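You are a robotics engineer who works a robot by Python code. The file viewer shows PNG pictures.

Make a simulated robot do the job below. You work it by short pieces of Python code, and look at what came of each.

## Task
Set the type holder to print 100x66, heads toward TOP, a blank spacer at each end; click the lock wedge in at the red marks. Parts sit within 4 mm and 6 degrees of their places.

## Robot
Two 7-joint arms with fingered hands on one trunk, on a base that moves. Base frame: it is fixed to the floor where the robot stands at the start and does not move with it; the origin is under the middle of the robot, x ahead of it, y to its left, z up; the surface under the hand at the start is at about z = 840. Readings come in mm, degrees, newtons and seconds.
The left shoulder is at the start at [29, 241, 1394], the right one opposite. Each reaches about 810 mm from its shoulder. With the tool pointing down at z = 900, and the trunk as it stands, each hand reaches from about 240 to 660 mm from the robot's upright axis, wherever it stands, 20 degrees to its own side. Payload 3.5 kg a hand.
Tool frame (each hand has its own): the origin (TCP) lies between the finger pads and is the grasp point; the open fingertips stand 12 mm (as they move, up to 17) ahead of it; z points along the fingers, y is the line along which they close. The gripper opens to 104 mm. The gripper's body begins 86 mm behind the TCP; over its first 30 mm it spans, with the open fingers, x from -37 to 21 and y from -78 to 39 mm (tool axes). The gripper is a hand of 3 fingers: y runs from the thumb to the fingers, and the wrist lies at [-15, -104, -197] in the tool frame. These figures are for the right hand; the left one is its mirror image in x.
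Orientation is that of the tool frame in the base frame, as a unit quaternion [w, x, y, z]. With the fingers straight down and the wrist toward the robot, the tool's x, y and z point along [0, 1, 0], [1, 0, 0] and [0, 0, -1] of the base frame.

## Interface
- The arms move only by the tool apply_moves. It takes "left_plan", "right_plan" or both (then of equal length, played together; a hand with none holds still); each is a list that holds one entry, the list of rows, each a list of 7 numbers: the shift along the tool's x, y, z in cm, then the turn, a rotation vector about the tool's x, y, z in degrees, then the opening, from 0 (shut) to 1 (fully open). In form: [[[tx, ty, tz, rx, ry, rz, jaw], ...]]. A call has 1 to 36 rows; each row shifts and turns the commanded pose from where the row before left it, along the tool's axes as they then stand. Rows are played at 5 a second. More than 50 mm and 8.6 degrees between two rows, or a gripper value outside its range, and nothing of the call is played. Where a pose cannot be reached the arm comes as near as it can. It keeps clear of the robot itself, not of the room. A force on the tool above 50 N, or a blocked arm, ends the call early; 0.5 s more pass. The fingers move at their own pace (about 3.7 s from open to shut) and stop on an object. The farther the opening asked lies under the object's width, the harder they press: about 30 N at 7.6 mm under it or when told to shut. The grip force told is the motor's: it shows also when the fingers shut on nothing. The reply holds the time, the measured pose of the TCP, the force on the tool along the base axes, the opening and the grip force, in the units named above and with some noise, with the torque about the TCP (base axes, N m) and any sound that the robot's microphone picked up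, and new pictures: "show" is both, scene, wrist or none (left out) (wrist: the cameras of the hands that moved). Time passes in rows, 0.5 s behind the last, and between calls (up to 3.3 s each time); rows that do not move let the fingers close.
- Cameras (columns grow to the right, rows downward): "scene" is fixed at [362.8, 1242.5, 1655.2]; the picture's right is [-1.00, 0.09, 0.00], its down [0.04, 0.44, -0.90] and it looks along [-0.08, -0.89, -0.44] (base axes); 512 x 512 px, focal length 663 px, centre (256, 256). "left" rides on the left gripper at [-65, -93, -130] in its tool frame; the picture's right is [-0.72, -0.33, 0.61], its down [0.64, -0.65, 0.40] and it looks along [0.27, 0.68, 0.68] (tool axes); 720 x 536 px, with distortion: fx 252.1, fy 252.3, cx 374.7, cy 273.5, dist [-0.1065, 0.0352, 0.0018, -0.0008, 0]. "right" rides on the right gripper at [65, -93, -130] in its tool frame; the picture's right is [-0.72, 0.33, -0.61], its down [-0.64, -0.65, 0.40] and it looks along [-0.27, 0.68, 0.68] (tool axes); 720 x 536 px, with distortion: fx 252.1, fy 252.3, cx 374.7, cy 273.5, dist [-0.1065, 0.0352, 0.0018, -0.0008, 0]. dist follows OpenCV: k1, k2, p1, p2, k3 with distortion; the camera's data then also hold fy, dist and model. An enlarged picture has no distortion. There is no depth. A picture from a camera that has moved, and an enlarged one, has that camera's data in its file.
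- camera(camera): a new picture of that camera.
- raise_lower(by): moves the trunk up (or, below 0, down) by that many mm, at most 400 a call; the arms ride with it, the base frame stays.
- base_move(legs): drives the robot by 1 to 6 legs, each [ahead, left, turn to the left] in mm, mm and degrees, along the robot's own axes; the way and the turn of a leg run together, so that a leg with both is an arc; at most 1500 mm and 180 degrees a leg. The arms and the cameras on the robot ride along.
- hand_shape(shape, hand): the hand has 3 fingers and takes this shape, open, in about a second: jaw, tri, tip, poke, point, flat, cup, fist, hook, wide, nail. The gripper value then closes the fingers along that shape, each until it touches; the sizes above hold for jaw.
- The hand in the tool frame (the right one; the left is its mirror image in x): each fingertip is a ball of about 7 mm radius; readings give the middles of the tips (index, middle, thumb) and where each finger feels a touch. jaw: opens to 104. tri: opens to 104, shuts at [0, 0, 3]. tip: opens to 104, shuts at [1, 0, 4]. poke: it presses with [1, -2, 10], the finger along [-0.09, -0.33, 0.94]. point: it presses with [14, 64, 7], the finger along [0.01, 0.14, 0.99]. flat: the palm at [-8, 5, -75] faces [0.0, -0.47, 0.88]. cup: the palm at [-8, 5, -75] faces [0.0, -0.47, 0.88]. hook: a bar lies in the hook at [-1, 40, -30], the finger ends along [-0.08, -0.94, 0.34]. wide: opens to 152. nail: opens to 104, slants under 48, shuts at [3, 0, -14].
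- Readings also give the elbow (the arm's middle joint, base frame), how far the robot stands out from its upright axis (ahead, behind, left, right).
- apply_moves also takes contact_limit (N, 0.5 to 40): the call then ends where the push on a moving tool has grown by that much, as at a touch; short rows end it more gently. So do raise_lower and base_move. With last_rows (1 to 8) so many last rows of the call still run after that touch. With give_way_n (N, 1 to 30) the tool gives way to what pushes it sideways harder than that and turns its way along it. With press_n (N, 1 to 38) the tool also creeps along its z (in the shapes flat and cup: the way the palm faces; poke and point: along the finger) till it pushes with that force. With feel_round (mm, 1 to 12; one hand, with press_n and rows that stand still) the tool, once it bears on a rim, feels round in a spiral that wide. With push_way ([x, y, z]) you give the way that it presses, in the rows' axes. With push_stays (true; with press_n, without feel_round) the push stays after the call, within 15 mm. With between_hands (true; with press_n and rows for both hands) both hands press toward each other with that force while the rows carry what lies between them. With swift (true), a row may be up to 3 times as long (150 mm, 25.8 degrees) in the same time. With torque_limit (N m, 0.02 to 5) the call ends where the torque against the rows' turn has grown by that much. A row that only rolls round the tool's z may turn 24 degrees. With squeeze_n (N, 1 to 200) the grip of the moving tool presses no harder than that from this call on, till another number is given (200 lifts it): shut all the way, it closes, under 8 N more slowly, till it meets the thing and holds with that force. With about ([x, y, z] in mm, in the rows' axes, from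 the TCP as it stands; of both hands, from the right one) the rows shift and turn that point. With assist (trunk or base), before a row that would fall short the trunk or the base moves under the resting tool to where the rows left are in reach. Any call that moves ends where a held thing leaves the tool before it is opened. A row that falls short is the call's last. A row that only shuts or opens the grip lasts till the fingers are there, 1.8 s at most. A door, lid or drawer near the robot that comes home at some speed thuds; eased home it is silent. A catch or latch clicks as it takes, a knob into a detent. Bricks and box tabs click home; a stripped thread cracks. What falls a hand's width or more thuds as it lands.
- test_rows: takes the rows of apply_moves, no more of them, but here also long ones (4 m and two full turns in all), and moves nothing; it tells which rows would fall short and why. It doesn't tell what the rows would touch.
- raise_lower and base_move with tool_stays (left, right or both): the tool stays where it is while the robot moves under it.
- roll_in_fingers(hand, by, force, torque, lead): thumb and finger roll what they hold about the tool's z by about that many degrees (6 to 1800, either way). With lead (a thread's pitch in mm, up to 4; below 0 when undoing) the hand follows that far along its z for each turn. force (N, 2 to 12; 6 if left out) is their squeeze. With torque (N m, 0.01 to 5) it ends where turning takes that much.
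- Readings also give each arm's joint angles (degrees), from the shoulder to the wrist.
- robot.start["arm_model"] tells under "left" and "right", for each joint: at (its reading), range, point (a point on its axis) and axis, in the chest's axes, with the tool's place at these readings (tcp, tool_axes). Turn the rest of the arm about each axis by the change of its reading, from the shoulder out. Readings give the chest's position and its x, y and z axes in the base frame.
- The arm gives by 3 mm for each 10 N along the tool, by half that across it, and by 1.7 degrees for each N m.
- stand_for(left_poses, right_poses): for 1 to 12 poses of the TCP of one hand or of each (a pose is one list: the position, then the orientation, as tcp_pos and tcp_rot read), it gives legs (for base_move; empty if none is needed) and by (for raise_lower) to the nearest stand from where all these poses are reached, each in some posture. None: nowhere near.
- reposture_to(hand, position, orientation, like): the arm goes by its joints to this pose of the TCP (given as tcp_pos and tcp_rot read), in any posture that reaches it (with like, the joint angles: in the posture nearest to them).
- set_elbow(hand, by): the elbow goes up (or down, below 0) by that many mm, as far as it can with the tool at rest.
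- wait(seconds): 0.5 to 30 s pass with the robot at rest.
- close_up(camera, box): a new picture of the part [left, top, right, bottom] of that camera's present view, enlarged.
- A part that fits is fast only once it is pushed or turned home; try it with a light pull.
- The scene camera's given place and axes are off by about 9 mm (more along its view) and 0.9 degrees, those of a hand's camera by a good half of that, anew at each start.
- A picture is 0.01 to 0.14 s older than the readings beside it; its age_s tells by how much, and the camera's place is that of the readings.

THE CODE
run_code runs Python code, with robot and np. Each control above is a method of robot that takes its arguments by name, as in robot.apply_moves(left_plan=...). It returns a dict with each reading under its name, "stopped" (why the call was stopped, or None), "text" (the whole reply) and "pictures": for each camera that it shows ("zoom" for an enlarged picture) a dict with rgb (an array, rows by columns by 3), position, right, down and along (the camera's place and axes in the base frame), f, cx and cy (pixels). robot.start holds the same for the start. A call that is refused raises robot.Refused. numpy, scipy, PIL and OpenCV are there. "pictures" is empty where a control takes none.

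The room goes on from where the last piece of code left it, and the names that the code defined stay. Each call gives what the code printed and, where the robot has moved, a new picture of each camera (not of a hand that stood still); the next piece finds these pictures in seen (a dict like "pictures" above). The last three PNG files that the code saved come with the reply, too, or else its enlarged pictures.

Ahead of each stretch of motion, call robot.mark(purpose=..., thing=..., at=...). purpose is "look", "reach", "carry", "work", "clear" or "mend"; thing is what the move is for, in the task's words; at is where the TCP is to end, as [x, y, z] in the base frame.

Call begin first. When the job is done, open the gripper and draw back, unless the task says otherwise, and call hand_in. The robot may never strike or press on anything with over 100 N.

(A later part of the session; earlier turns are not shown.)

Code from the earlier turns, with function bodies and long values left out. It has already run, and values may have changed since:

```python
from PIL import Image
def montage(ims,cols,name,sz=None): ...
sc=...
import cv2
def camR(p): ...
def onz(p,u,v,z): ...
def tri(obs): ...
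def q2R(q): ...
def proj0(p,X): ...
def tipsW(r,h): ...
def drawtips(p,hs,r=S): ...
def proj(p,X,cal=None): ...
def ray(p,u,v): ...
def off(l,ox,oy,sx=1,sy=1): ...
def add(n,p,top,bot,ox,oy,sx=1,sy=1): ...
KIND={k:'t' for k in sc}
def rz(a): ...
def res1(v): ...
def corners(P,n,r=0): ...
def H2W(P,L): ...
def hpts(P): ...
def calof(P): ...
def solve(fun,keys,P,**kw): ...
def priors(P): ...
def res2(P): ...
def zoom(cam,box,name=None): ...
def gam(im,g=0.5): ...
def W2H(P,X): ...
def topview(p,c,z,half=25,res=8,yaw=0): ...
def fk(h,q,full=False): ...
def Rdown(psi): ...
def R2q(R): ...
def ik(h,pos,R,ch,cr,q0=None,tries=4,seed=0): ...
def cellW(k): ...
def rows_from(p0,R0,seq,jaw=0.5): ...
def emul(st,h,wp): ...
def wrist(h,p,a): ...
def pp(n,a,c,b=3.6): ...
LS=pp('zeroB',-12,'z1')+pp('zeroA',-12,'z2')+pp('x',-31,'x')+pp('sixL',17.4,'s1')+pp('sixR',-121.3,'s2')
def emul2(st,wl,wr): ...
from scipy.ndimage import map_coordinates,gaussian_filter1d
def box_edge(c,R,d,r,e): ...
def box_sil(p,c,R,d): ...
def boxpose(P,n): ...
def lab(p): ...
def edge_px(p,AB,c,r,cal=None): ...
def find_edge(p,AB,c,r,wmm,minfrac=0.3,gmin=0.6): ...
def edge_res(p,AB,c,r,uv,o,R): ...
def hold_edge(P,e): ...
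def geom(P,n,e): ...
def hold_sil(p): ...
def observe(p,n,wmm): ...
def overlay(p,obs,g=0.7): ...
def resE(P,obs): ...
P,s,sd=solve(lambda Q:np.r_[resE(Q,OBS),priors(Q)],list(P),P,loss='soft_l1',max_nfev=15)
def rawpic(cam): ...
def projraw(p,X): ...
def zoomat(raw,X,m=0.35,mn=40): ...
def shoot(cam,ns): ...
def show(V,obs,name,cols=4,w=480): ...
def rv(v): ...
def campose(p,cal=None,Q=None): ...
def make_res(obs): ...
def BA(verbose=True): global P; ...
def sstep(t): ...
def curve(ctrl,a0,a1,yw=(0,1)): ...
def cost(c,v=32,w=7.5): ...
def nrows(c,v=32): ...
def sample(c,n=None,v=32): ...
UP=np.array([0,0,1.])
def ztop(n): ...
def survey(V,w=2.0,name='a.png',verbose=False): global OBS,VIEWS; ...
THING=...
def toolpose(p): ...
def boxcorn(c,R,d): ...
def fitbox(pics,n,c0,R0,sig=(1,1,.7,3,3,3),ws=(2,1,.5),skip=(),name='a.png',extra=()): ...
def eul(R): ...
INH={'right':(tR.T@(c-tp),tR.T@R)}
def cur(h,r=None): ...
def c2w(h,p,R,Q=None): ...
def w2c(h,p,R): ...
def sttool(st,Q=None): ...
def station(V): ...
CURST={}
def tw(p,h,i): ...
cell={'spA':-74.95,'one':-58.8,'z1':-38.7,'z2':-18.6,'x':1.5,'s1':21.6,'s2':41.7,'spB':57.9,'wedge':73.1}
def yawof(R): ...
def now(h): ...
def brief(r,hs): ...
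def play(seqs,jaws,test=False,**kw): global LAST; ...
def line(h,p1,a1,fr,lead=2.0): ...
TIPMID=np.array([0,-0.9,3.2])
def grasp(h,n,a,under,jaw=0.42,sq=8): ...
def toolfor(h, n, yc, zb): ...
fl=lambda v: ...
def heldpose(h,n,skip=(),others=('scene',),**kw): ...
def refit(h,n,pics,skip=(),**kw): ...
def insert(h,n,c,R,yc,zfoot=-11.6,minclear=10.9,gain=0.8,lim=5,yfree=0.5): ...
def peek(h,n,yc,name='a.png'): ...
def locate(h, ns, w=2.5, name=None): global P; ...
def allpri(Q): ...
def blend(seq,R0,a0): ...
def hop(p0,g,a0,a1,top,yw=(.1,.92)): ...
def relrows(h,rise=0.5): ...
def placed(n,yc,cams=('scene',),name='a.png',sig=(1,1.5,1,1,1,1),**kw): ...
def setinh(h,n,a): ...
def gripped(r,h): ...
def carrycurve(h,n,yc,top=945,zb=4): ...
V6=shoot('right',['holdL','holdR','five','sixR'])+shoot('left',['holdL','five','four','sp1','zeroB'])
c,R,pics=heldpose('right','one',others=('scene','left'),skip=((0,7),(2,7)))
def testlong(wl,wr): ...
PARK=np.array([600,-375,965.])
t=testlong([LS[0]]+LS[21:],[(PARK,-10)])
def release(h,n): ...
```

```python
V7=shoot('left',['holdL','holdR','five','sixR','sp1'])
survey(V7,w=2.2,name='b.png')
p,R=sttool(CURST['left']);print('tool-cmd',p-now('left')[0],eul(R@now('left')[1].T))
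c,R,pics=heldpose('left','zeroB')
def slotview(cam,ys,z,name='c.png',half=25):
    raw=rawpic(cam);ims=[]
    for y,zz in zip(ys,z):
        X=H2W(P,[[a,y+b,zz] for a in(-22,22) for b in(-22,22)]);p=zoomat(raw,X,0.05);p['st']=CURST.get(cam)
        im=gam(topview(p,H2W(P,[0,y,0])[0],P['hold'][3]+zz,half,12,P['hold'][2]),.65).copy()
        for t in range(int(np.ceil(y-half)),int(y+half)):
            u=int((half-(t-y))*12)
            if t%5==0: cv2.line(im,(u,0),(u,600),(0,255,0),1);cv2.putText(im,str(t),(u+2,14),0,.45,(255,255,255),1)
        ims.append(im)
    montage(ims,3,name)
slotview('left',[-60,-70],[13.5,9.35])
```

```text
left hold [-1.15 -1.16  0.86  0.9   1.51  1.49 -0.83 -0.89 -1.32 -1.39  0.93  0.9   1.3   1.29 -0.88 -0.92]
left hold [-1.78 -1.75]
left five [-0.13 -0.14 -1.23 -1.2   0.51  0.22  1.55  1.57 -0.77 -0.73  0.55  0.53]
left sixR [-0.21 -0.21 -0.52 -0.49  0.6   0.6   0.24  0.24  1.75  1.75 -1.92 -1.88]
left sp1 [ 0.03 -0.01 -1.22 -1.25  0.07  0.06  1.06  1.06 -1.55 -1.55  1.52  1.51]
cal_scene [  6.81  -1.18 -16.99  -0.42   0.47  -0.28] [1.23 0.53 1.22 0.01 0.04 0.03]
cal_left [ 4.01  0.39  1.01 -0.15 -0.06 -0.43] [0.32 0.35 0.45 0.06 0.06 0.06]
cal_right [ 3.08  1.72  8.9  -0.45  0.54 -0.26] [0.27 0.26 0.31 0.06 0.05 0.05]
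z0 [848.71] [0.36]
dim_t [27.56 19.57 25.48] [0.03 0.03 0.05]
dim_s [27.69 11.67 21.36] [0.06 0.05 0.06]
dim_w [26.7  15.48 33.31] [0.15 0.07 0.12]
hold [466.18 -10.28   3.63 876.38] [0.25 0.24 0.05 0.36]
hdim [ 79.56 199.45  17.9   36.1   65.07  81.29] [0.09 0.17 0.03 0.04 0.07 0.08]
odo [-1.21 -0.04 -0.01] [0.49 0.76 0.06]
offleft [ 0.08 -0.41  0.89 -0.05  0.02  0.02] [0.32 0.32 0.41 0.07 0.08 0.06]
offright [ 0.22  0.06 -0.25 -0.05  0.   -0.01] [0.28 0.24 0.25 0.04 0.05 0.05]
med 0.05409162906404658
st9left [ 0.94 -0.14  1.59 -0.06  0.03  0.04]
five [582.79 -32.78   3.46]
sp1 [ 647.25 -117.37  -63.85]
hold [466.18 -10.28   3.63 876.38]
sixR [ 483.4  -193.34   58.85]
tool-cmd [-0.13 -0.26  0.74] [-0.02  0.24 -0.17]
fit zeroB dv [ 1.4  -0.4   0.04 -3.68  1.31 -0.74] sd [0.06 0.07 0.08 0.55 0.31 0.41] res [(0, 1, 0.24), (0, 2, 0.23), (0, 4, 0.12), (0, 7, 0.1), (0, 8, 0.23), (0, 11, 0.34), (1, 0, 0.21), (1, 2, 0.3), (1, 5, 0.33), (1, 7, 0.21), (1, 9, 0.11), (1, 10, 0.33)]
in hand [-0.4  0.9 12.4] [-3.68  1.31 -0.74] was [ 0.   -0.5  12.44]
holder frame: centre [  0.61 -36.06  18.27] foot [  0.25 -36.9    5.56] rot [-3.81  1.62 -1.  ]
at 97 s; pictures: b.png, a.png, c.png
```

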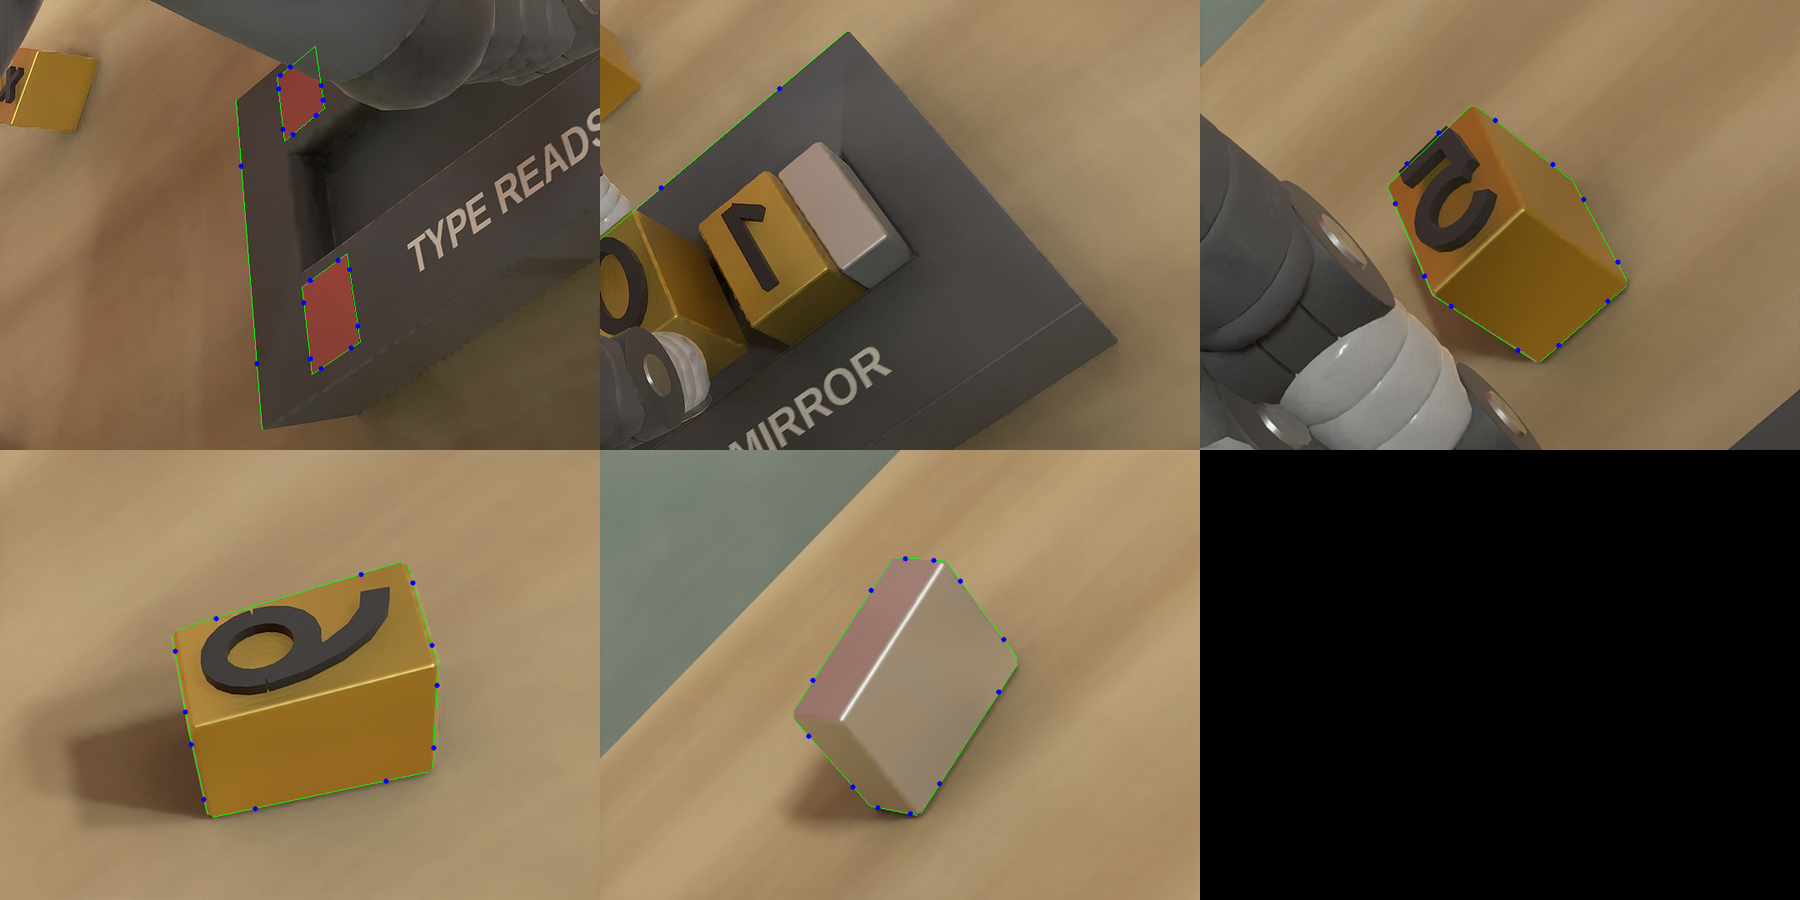

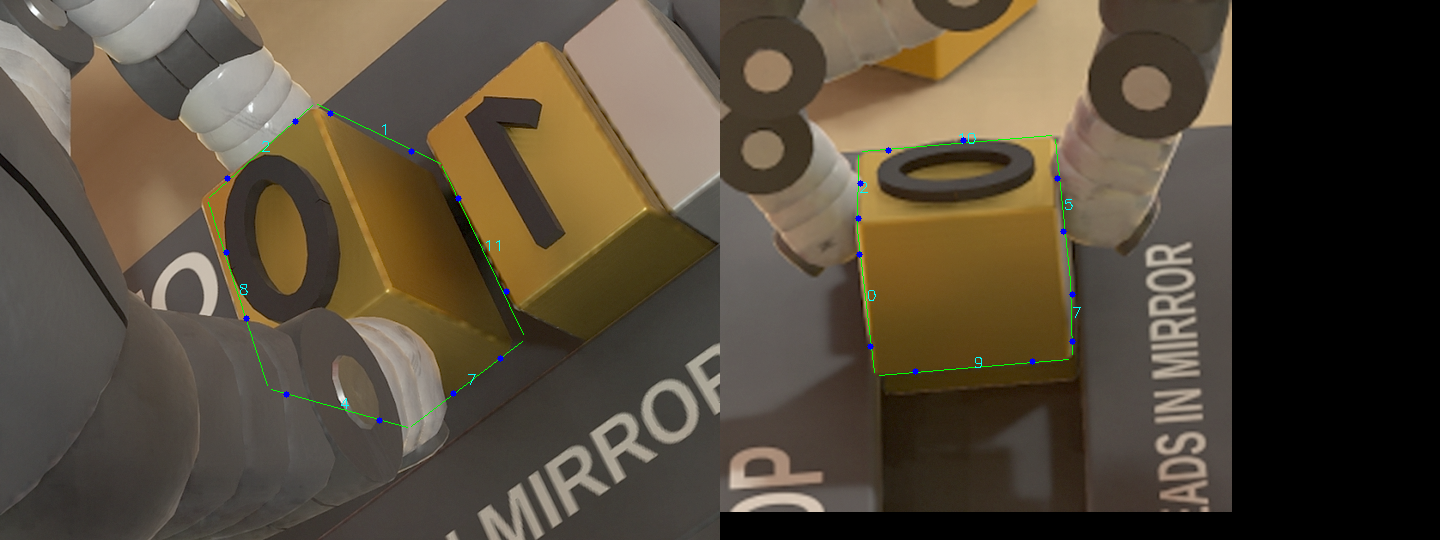

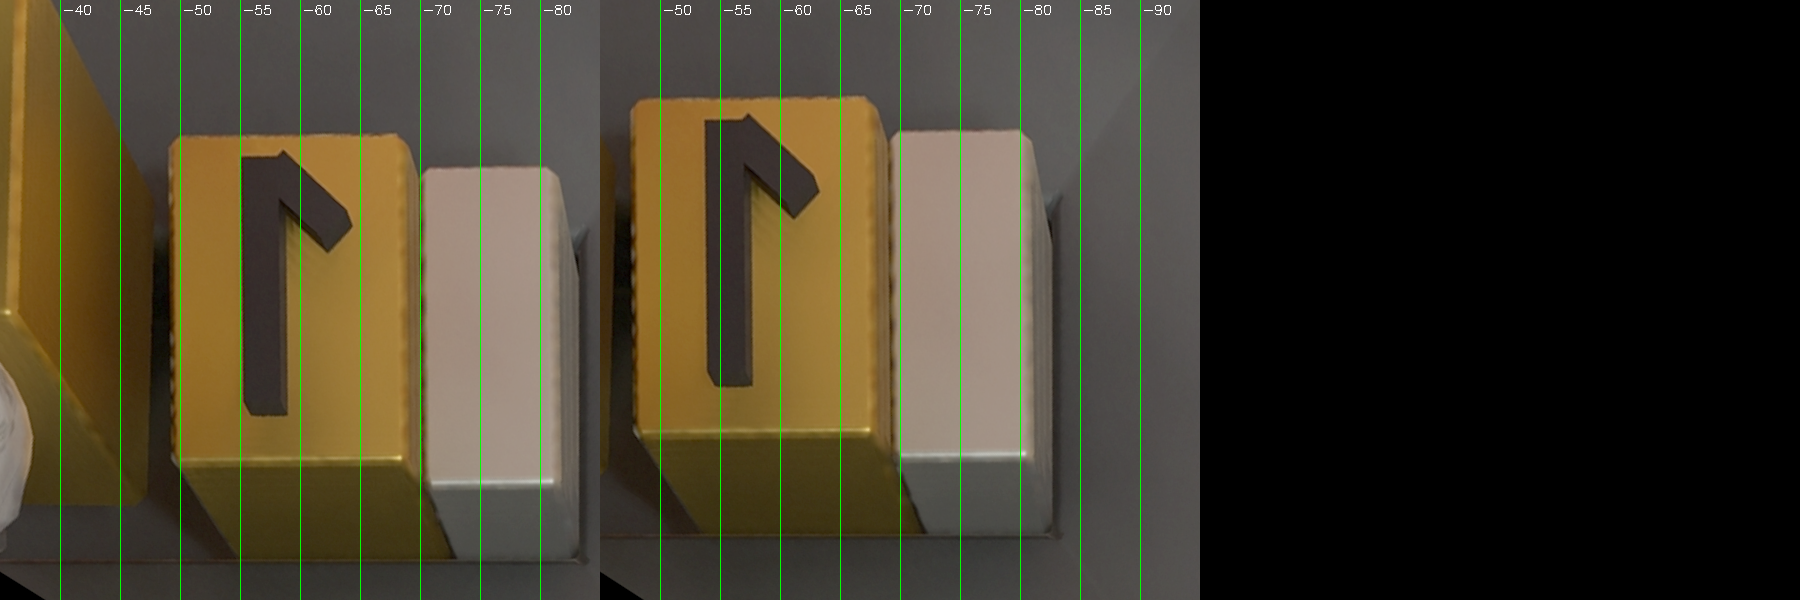

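```python
import inspect
def goldmap(p):
    if '_g' not in p:
        a=cv2.GaussianBlur(p['rgb'].astype('f4'),(0,0),1.0);p['_g']=(a[...,0]-a[...,2])/(a[...,0]+a[...,2]+4)
    return p['_g']
GOLD=[None]
def find_edge(p,AB,c,r,wmm,minfrac=0.3,gmin=0.6):
    uv,n,ppm=edge_px(p,AB,c,r);H,W=p['rgb'].shape[:2];ln=np.linalg.norm(uv[1]-uv[0])
    w=max(4,int(wmm*ppm));ts=np.linspace(.08,.92,int(np.clip(ln/4,8,400)));Q=uv[0]+np.outer(ts,uv[1]-uv[0])
    ok=(Q[:,0]>w)&(Q[:,0]<W-w)&(Q[:,1]>w)&(Q[:,1]<H-w);Q=Q[ok];ts=ts[ok]
    if len(Q)<6: return None
    s=np.arange(-w,w+.01,.5);XY=Q[:,None,:]+s[None,:,None]*n-0.5;L=lab(p)
    pr=np.stack([map_coordinates(L[...,k],[XY[...,1],XY[...,0]],order=1) for k in range(3)],-1)
    g=np.linalg.norm(gaussian_filter1d(pr,2,axis=1,order=1,mode='nearest'),axis=2)*2
    pk=np.zeros_like(g,bool);pk[:,1:-1]=(g[:,1:-1]>=g[:,:-2])&(g[:,1:-1]>=g[:,2:]);g=g*pk
    if GOLD[0]:
        for k in (4,8):
            XI=XY-k*n;g=g*(map_coordinates(goldmap(p),[XI[...,1],XI[...,0]],order=1)>GOLD[0])
        minfrac=0.2
    gw=g*np.exp(-.5*(s/(0.8*w))**2);i=gw.argmax(1);o=s[i];gv=g[np.arange(len(i)),i]
    val=(gv>gmin)&(i>0)&(i<len(s)-1);tt=(ts-ts.mean())*ln
    if val.sum()<5: return None
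    best=None;idx=np.where(val)[0];rng=np.random.default_rng(0);tol=max(0.8,0.06*ppm)
    for _ in range(80):
        a,b=rng.choice(idx,2,replace=False);m=(o[a]-o[b])/(tt[a]-tt[b])
        if abs(m)>0.2: continue
        inl=val&(np.abs(o-o[a]-m*(tt-tt[a]))<tol)
        if best is None or inl.sum()>best.sum(): best=inl
    if best is None or best.sum()<max(5,minfrac*len(Q)): return None
    cf=np.polyfit(tt[best],o[best],1);j=np.where(best)[0];j=j[[int(.15*len(j)),int(np.ceil(.85*len(j)))-1]]
    return Q[j]+np.outer(np.polyval(cf,tt[j]),n),best.sum()/len(Q)
G=goldmap(pics[0]);print([round(float(G[v,u]),2) for u,v in [(450,240),(465,240),(470,350),(300,140),(500,200),(300,370),(400,80),(560,380)]])
def gold(f,*a,**k):
    GOLD[0]=0.35
    try: return f(*a,**k)
    finally: GOLD[0]=None
INH['left'][0][1]=0.8
c,R,pics=gold(refit,'left','zeroB',pics,skip=((0,4),),ws=(1.5,.8,.4))
```

```text
[0.75, 0.61, 0.6, 0.6, 0.7, 0.1, 0.07, 0.13]
fit zeroB dv [ 0.35  0.77  0.06  0.09  0.2  -0.28] sd [0.09 0.07 0.1  0.56 0.49 0.48] res [(0, 1, 0.09), (0, 2, 0.08), (0, 7, 0.22), (0, 8, 0.18), (0, 11, 0.14), (1, 0, 0.28), (1, 2, 0.38), (1, 5, 0.43), (1, 7, 0.2), (1, 9, 0.34), (1, 10, 0.58)]
in hand [ 0.77  1.15 12.38] [ 0.09  0.2  -0.28] was [ 0.    0.8  12.44]
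holder frame: centre [  0.87 -34.89  18.29] foot [  0.76 -34.9    5.55] rot [-0.05  0.5  -0.55]
at 97 s; pictures: a.png
```

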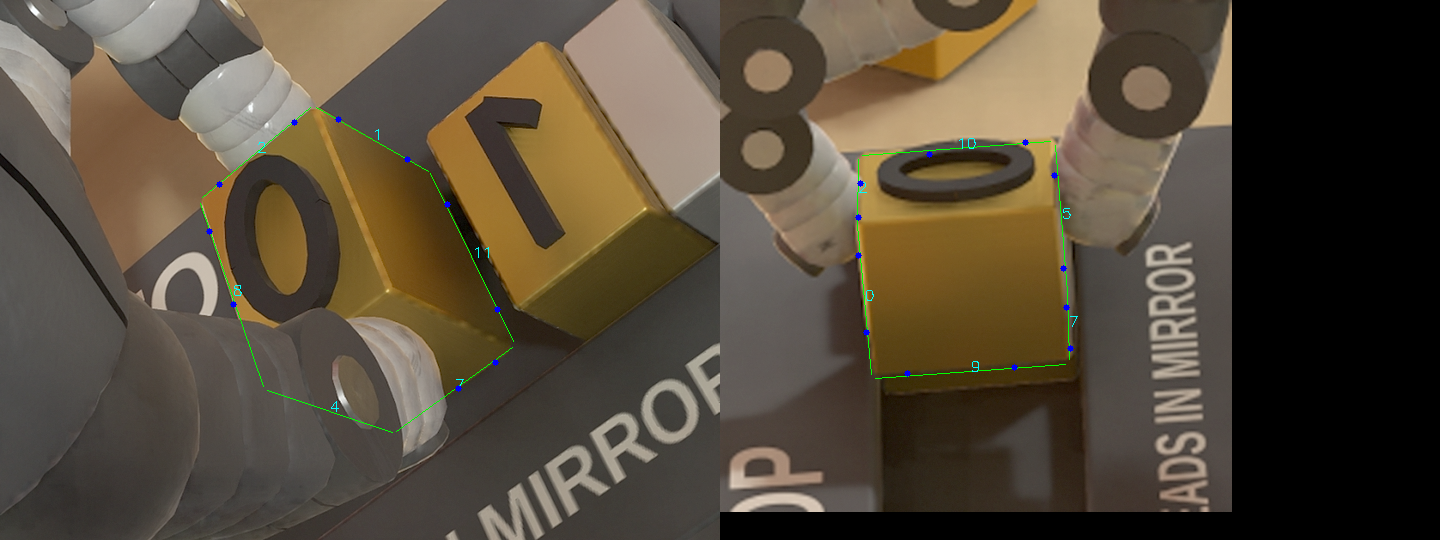

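```python
INL=np.array([0.6,1.0,12.4])
R=R@rv([0,.4,0])
r=insert('left','zeroB',c,R,-38.8,minclear=13.5,yfree=1.5)
locate('left',['holdL','holdR','five','sixR','sp1'])
slotview('left',[-45],[13.7])
_=peek('left','zeroB',-38.8)
```

```text
foot to -11.6 tcp [467.63 -49.57 889.15]
t 98.6 stopped: None
   left_tcp_pos: [469.9, -48.8, 888.9]
   left_wrist_force: [-1.0, 0.0, 0.1]
   left_moment: [-0.01, -0.01, 0.01]
   left_opening: 22.4
   left_gripper_force: 8.2
   left_fingertips: [[-0.3, 19.4, 3.7], [9.6, -3.2, -58.0], [-0.2, -18.0, 3.7]]
   left_touch: [[-0.7, 13.8, 3.2], -, [-0.4, -13.9, 2.6]]
   left_joint angles: [3.9, 3.6, -50.3, 113.7, -27.2, -87.6, 50.1]
   left_elbow: [192.5, 170.7, 1012.4]
  * left joints allow a turn about the tool's z of: [270.0, -10.0]
  * chest position: [150.4, -67.0, 1314.1]
   left yaw 3.81 tilt [ 0.74 -0.22] read-cmd [ 2.27  0.77 -0.25]
tool [467.97 -49.47 889.25] cam-given [468.39 -50.98 888.16] minus cmd [0.33 0.09 0.09] [-0.2  -0.09 -0.18] med 0.07119186414641687 28
at 99 s; pictures: scene, left, c.png, a.png
```

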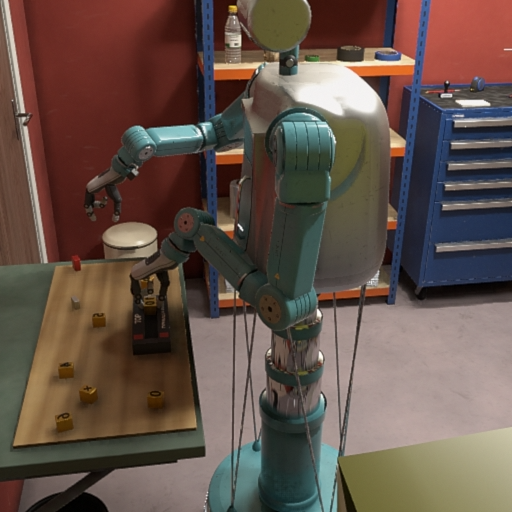

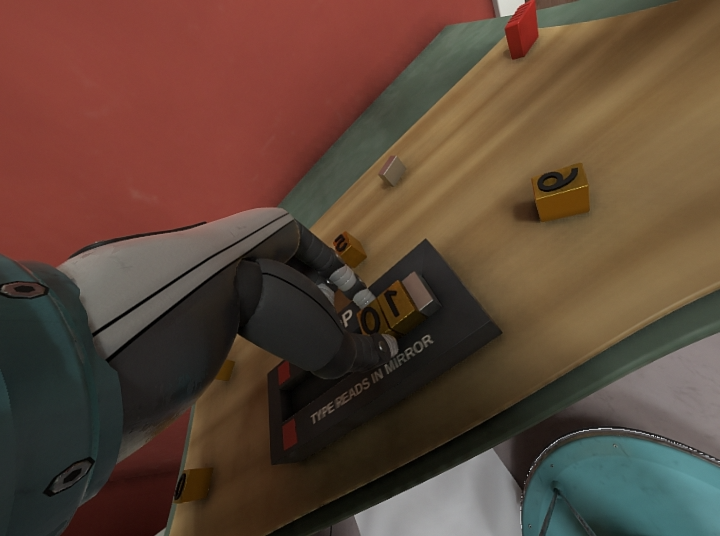

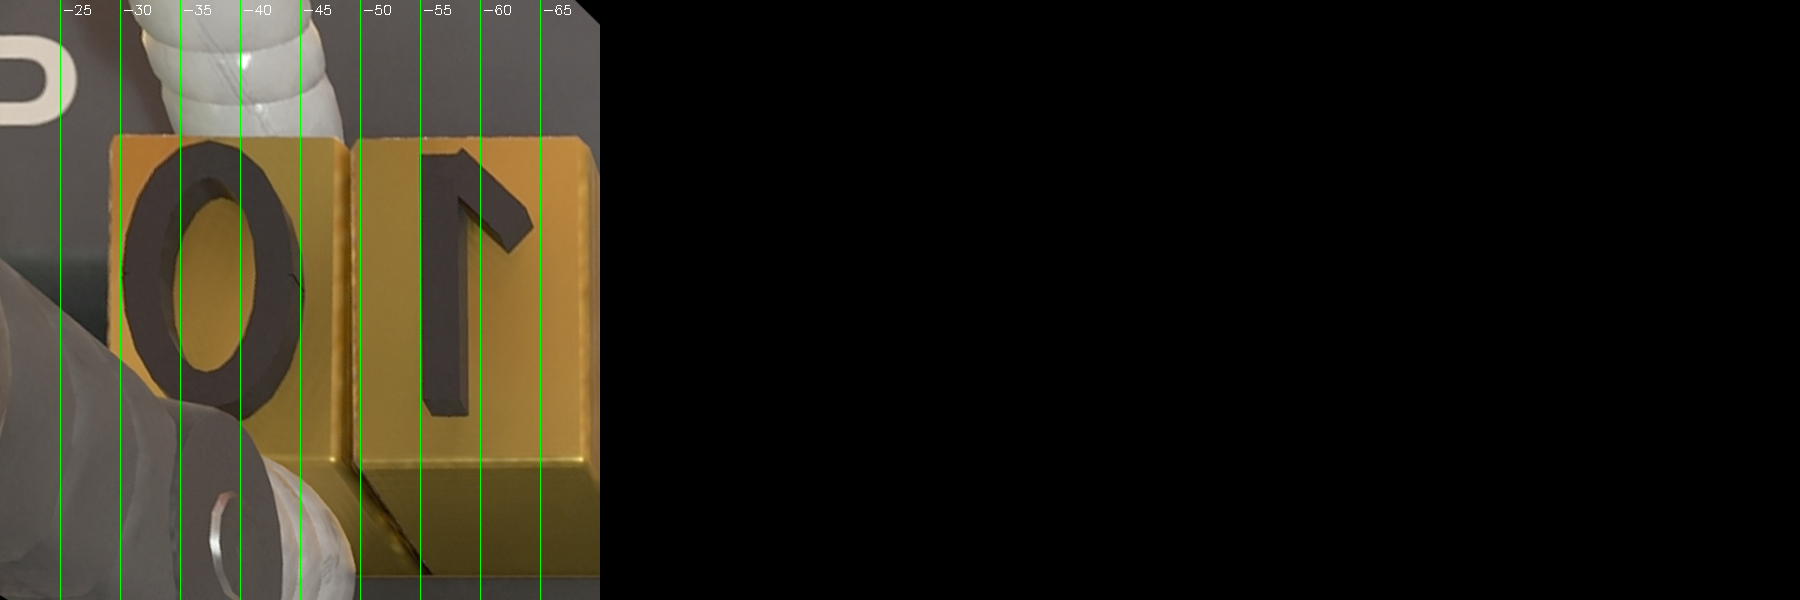

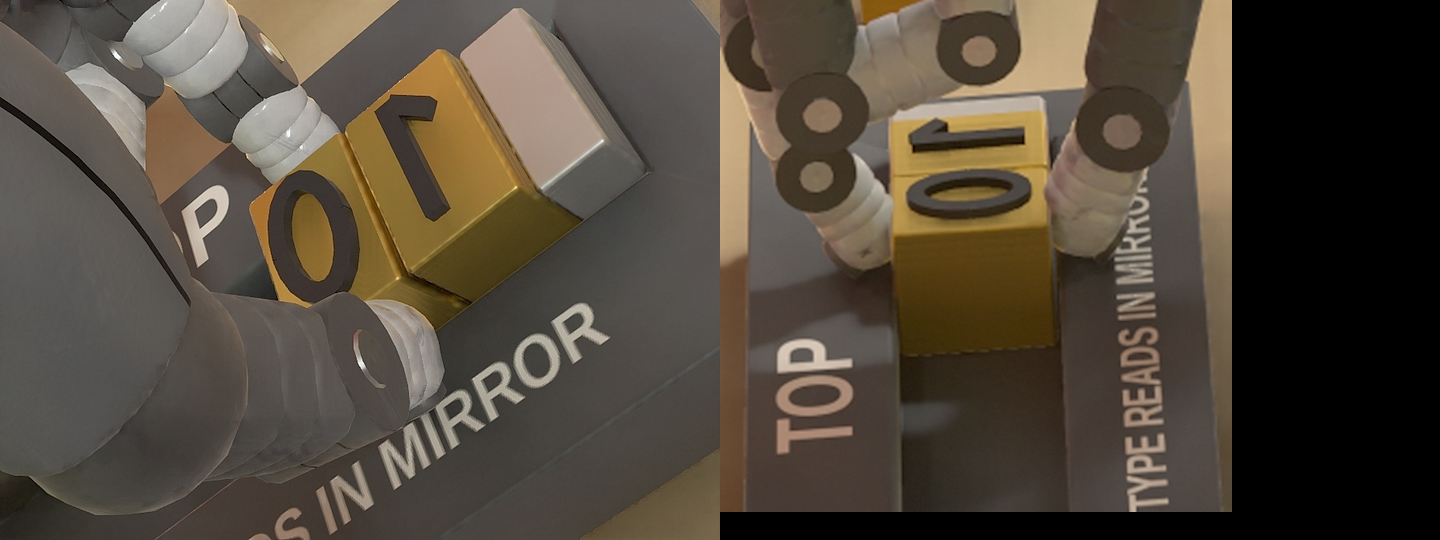

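```python
SET={'sp2':-75.2,'one':-59,'zeroB':-38.8}
def world(excl=()):
    B={'hold':(H2W(P,[0,0,-14])[0],rz(P['hold'][2]),np.array([80,200,28.]))}
    for n in sc:
        if n in excl: continue
        d=P['dim_'+KIND[n]];c,R=(H2W(P,[0,SET[n],-12+d[2]/2])[0],rz(P['hold'][2])) if n in SET else boxpose(P,n)[:2]
        e=2*(KIND[n]=='t');B[n]=(c+UP*e/2,R,d+UP*e)
    return B
def clear(h,seq,held=None,half=29.5):
    B=world((held,));seq=[now(h)[:2]]+list(seq);out={k:1e9 for k in B}
    L=np.array([[0,half,3.5],[0,-half,3.5],[0,half+5,6],[0,-half-5,6],[0,half+12,-15],[0,-half-12,-15]]);rad=np.full(6,7.)
    if held:
        t,Ri=INH[h];g=np.linspace(-.5,.5,4);L=np.array([[a,b,e] for a in g for b in g for e in(-.5,0)])*P['dim_'+KIND[held]]@Ri.T+t;rad=np.zeros(len(L))
    for (p0,R0),(p1,R1) in zip(seq,seq[1:]):
        for f in (.25,.5,.75,1):
            X=(p0+L@R0.T)*(1-f)+f*(p1+L@R1.T)
            for k,(c,R,d) in B.items(): out[k]=min(out[k],(np.linalg.norm(np.maximum(np.abs((X-c)@R)-d/2,0),axis=1)-rad).min())
    print('clearance',{k:round(float(v),1) for k,v in out.items() if v<25});return min(out.values())
def fetch(h,n,a,yc,under=3.5,top=935,top2=935,yw=(.1,.88)):
    p0,R0,a0=now(h);g=np.r_[P[n][:2],ztop(n)-under]-Rdown(a)@np.array([0,0,3.2])
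    seq=blend(sample(hop(p0,g,a0,a,top,yw),v=34),R0,a0)
    if clear(h,seq)<0.5: return None
    robot.mark(purpose='reach',thing=THING[n],at=fl(g))
    r=play({h:seq+[seq[-1]]*2},{h:[.42]*len(seq)+[0,0]},squeeze_n=8)
    if not gripped(r,h): print('NO GRIP');return r
    setinh(h,n,a);ft=np.array(r[h+'_fingertips']);INH[h][0][1]=(ft[0,1]+ft[2,1])/2+.4
    c,g=carrycurve(h,n,yc,top=top2);seq=sample(c,v=30)
    if clear(h,seq,n)<1.5: return r
    robot.mark(purpose='carry',thing=THING[n],at=fl(g-UP*15))
    return play({h:seq},{h:0})
r=release('left','zeroB')
r=fetch('left','zeroA',P['zeroA'][2],-18.7+3.5,top=930,top2=930)
```

```text
t 100.2 stopped: None
   left_tcp_pos: [469.9, -48.8, 888.9]
   left_wrist_force: [0.0, 0.2, 0.4]
   left_moment: [0.02, 0.01, 0.01]
   left_opening: 42.6
   left_gripper_force: 0.0
   left_fingertips: [[-0.2, 29.4, 4.5], [9.0, -4.0, -47.0], [-0.6, -29.2, 2.8]]
   left_joint angles: [3.9, 3.5, -50.3, 113.7, -27.2, -87.7, 50.1]
   left_elbow: [192.5, 170.7, 1012.4]
  * left joints allow a turn about the tool's z of: [270.0, -10.0]
  * chest position: [150.4, -66.9, 1314.0]
   left yaw 3.81 tilt [ 0.74 -0.22] read-cmd [ 2.27  0.77 -0.75]
clearance {'hold': 1.5, 'one': 10.9, 'zeroA': 8.6, 'zeroB': 7.7}
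t 105.0 stopped: None
   left_tcp_pos: [445.8, 258.3, 873.4]
   left_wrist_force: [0.0, 0.0, 0.7]
   left_mean force: [-0.12, 0.03, 0.26]
   left_moment: [-0.02, -0.03, 0.03]
   left_opening: 21.4
   left_gripper_force: 8.6
   left_fingertips: [[0.6, 17.0, 4.5], [9.2, -4.3, -52.5], [0.6, -21.1, 3.5]]
   left_touch: [[0.1, 13.5, 4.3], -, [0.5, -15.2, 2.7]]
   left_joint angles: [-26.1, 57.2, -7.9, 124.0, 24.2, -43.3, 30.2]
   left_elbow: [114.8, 422.3, 1155.6]
  * left joints allow a turn about the tool's z of: [30.0, -110.0]
  * chest position: [150.5, -66.9, 1313.9]
   left yaw -12.50 tilt [0.09 0.07] read-cmd [ 1.04  1.95 -0.49]
offset at +12: [-0.16  7.27 12.1 ] 4.440892098500626e-16  at lift 30: [ 0.66 -7.73 30.01]
clearance {'hold': 4.0, 'one': 24.2, 'zeroB': 4.0}
t 108.2 stopped: None
   left_tcp_pos: [469.1, -22.9, 904.9]
   left_wrist_force: [-0.7, 0.9, -1.4]
   left_moment: [-0.01, -0.02, 0.01]
   left_opening: 21.4
   left_gripper_force: 7.7
   left_fingertips: [[0.6, 17.0, 4.5], [9.4, -2.6, -58.2], [0.6, -21.1, 3.5]]
   left_touch: [[-0.1, 13.3, 3.9], -, [-0.2, -15.0, 2.8]]
   left_joint angles: [4.3, 6.8, -48.0, 119.5, -23.3, -91.0, 47.1]
   left_elbow: [193.7, 189.1, 1009.7]
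  * left joints allow a turn about the tool's z of: [270.0, -20.0]
  * chest position: [150.5, -67.0, 1314.0]
   left yaw 3.40 tilt [0.08 0.08] read-cmd [ 0.31  2.45 -0.65]
at 108 s; pictures: scene, left
```

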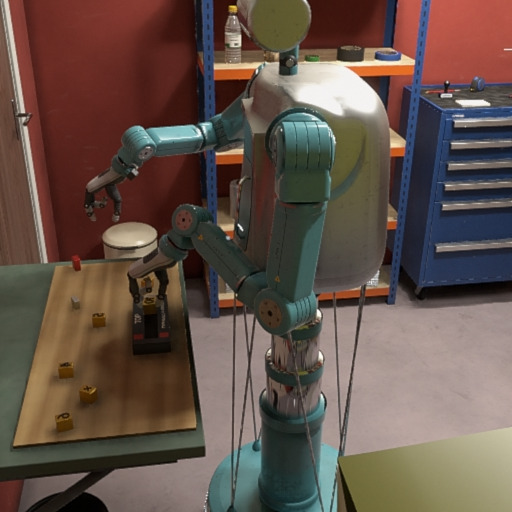

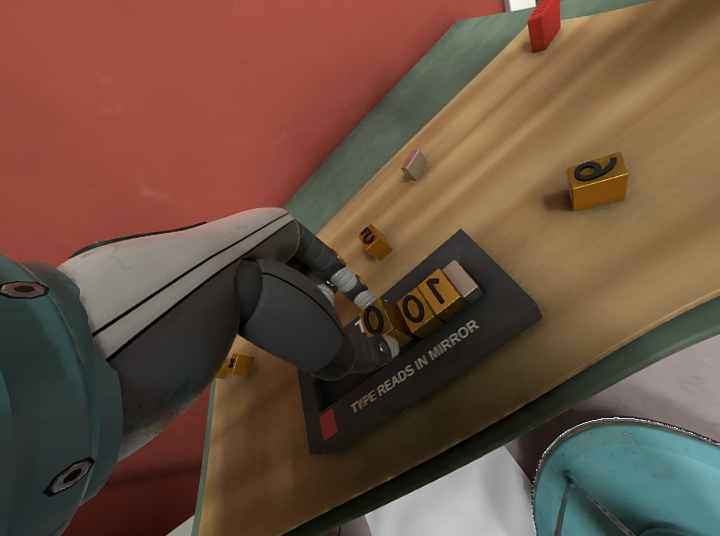

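```python
locate('left',['holdL','holdR','five','sixR','sp1','x'],name='b.png')
c,R,pics=gold(heldpose,'left','zeroA',skip=((0,4),),ws=(2,1,.5))
```

```text
tool [468.62 -24.31 906.19] cam-given [469.94 -24.87 905.88] minus cmd [-0.17  1.04  0.64] [ 0.03  0.05 -0.31] med 0.0636320690494957 31
fit zeroA dv [ 1.79 -0.83 -1.78 -4.41  0.05  0.19] sd [0.06 0.07 0.08 0.63 0.48 0.48] res [(0, 1, 0.33), (0, 2, 0.43), (0, 7, 0.36), (0, 8, 0.12), (0, 11, 0.13), (1, 0, 0.23), (1, 2, 0.32), (1, 5, 0.4), (1, 7, 0.11), (1, 9, 0.15), (1, 10, 0.29)]
in hand [-0.83  0.14 14.22] [-4.41  0.05  0.19] was [-0.   -1.65 12.44]
holder frame: centre [  1.67 -14.98  15.59] foot [  1.65 -15.95   2.89] rot [-4.38  0.11 -0.12]
at 108 s; pictures: b.png, a.png
```

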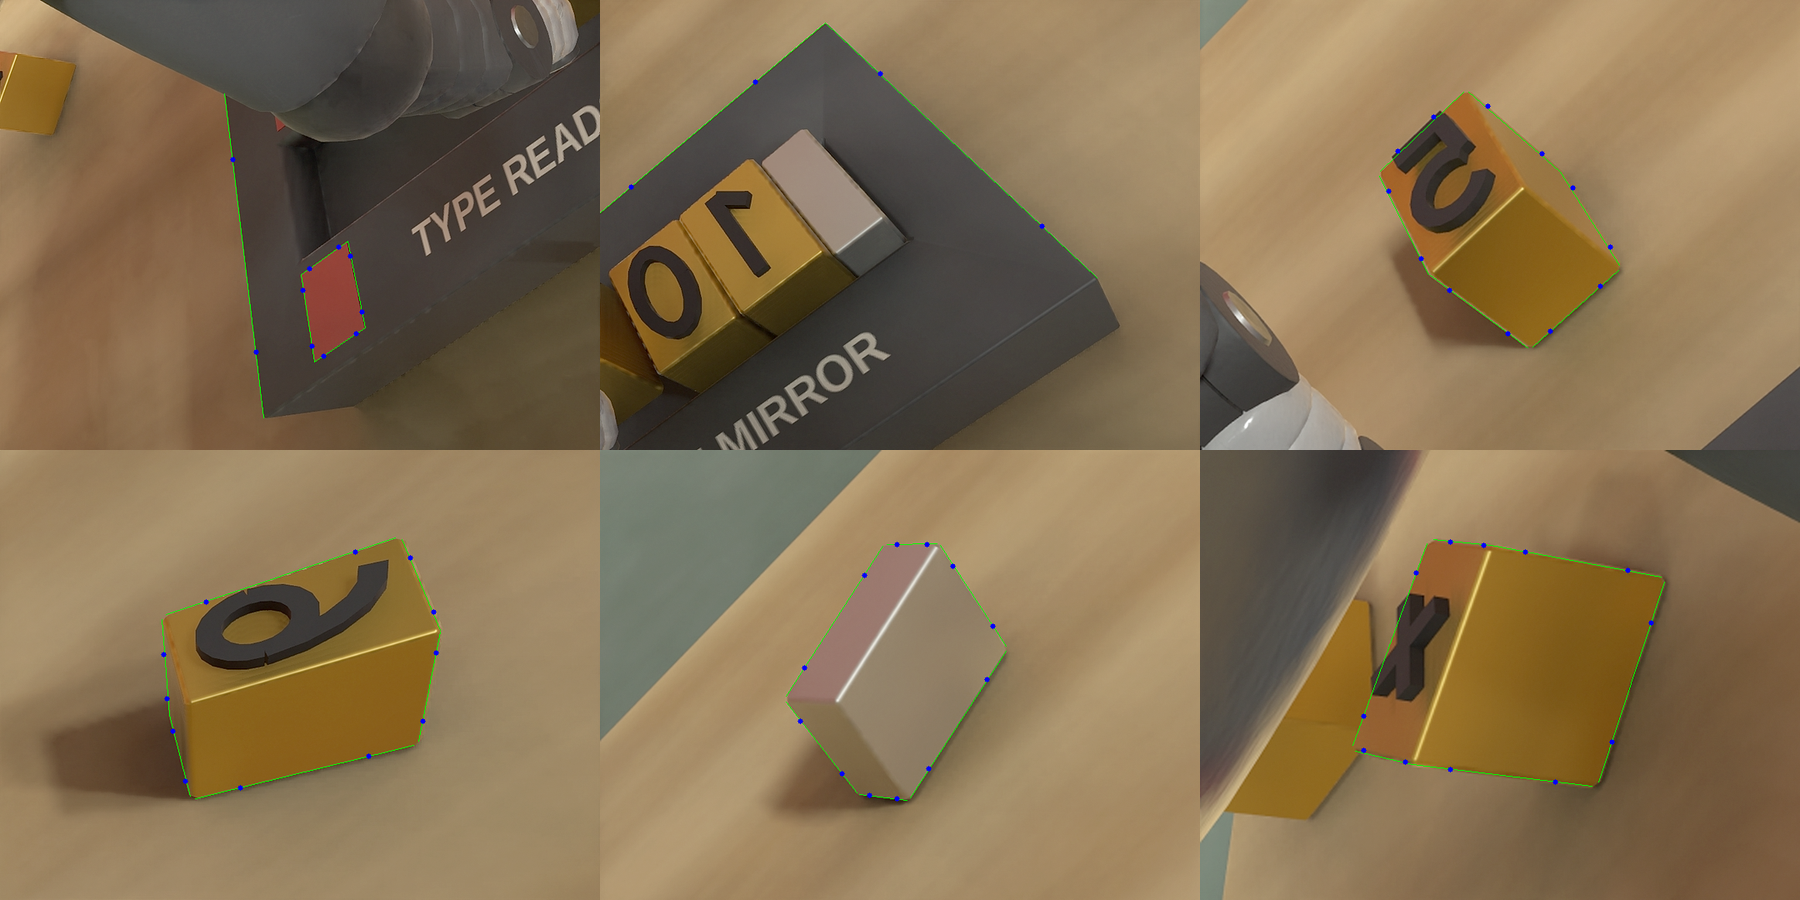

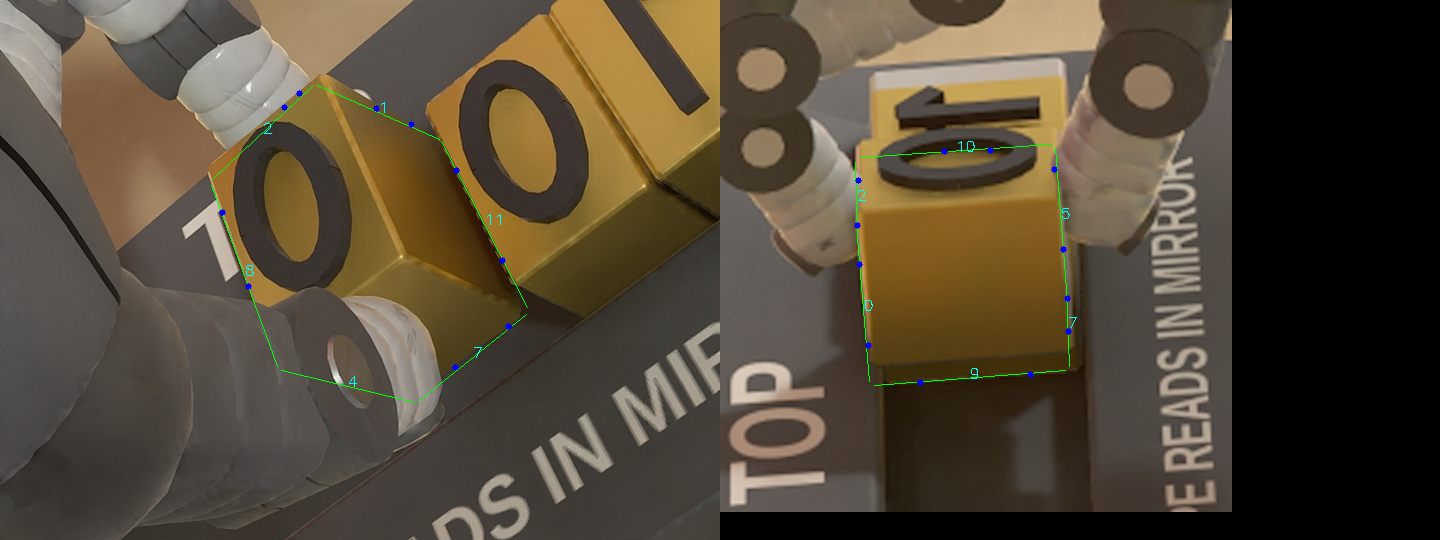

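```python
INH['left']=(np.array([0.,1.3,12.2]),INH['left'][1])
c,R,pics=gold(refit,'left','zeroA',pics,skip=((0,4),(1,10)),ws=(.9,.6,.4))
```

```text
fit zeroA dv [-1.31 -1.36  0.2   3.49  0.23  0.26] sd [0.05 0.07 0.11 0.39 0.27 0.31] res [(0, 1, 0.48), (0, 2, 0.33), (0, 7, 0.24), (0, 8, 0.05), (0, 11, 0.14), (1, 0, 0.1), (1, 2, 0.14), (1, 5, 0.53), (1, 7, 0.03), (1, 9, 0.19)]
in hand [-1.36 -0.01 12.  ] [3.49 0.23 0.26] was [ 0.   1.3 12.2]
holder frame: centre [  1.52 -15.5   17.82] foot [  1.46 -14.72   5.11] rot [ 3.52  0.27 -0.05]
at 108 s; pictures: a.png
```

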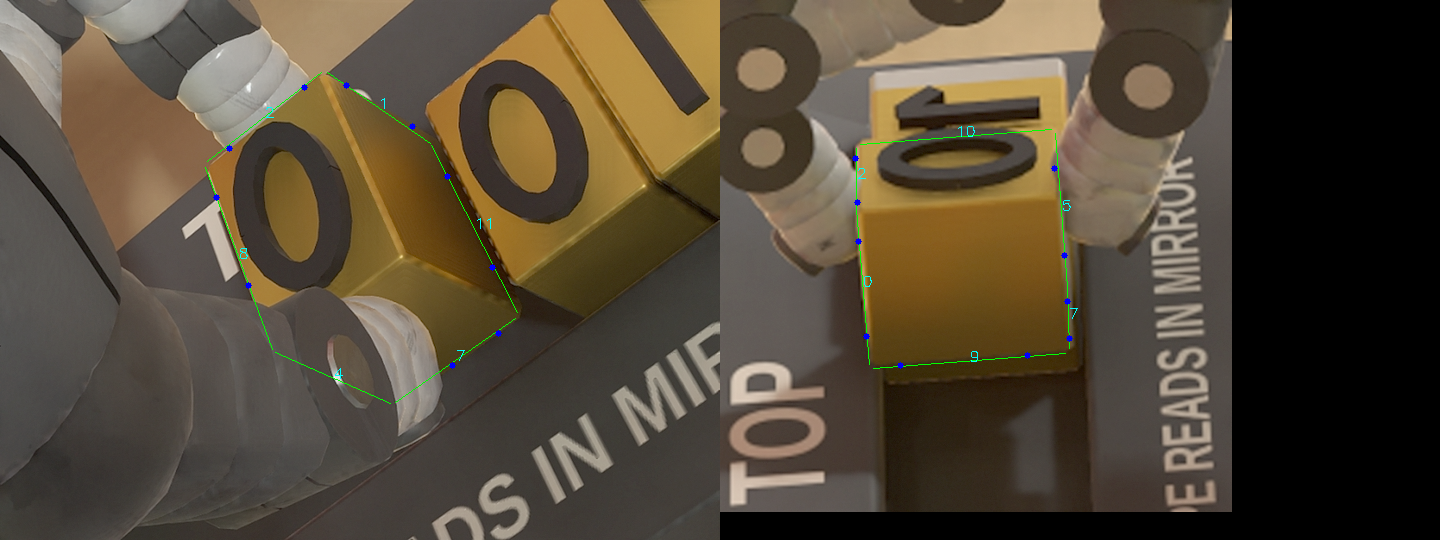

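```python
INH['left']=(np.array([-1.2,0.1,12.1]),INH['left'][1])
c,R,pics=gold(refit,'left','zeroA',pics,skip=((0,4),(1,10),(0,1),(1,5)),ws=(.6,.4,.3),sig=(1,1,.7,1.5,1.5,1.5))
im=Image.open('a.png').crop((160,40,600,420)).resize((1100,950),Image.LANCZOS)
im2=Image.fromarray(gam(pics[0]['rgb'],.5)).crop((160,40,600,420)).resize((880,760),Image.LANCZOS)
im.save('b.png');im2.save('c.png')
```

```text
fit zeroA dv [-0.25 -0.23  0.35  3.8  -0.18 -0.28] sd [0.09 0.08 0.13 0.4  0.44 0.4 ] res [(0, 2, 0.41), (0, 7, 0.32), (0, 8, 0.05), (0, 11, 0.05), (1, 0, 0.2), (1, 2, 0.36), (1, 7, 0.16), (1, 9, 0.27)]
in hand [-1.43 -0.15 11.75] [ 3.8  -0.18 -0.28] was [-1.2  0.1 12.1]
holder frame: centre [  1.37 -15.57  18.06] foot [  1.41 -14.72   5.35] rot [ 3.83 -0.14 -0.6 ]
at 108 s; pictures: a.png, b.png, c.png
```

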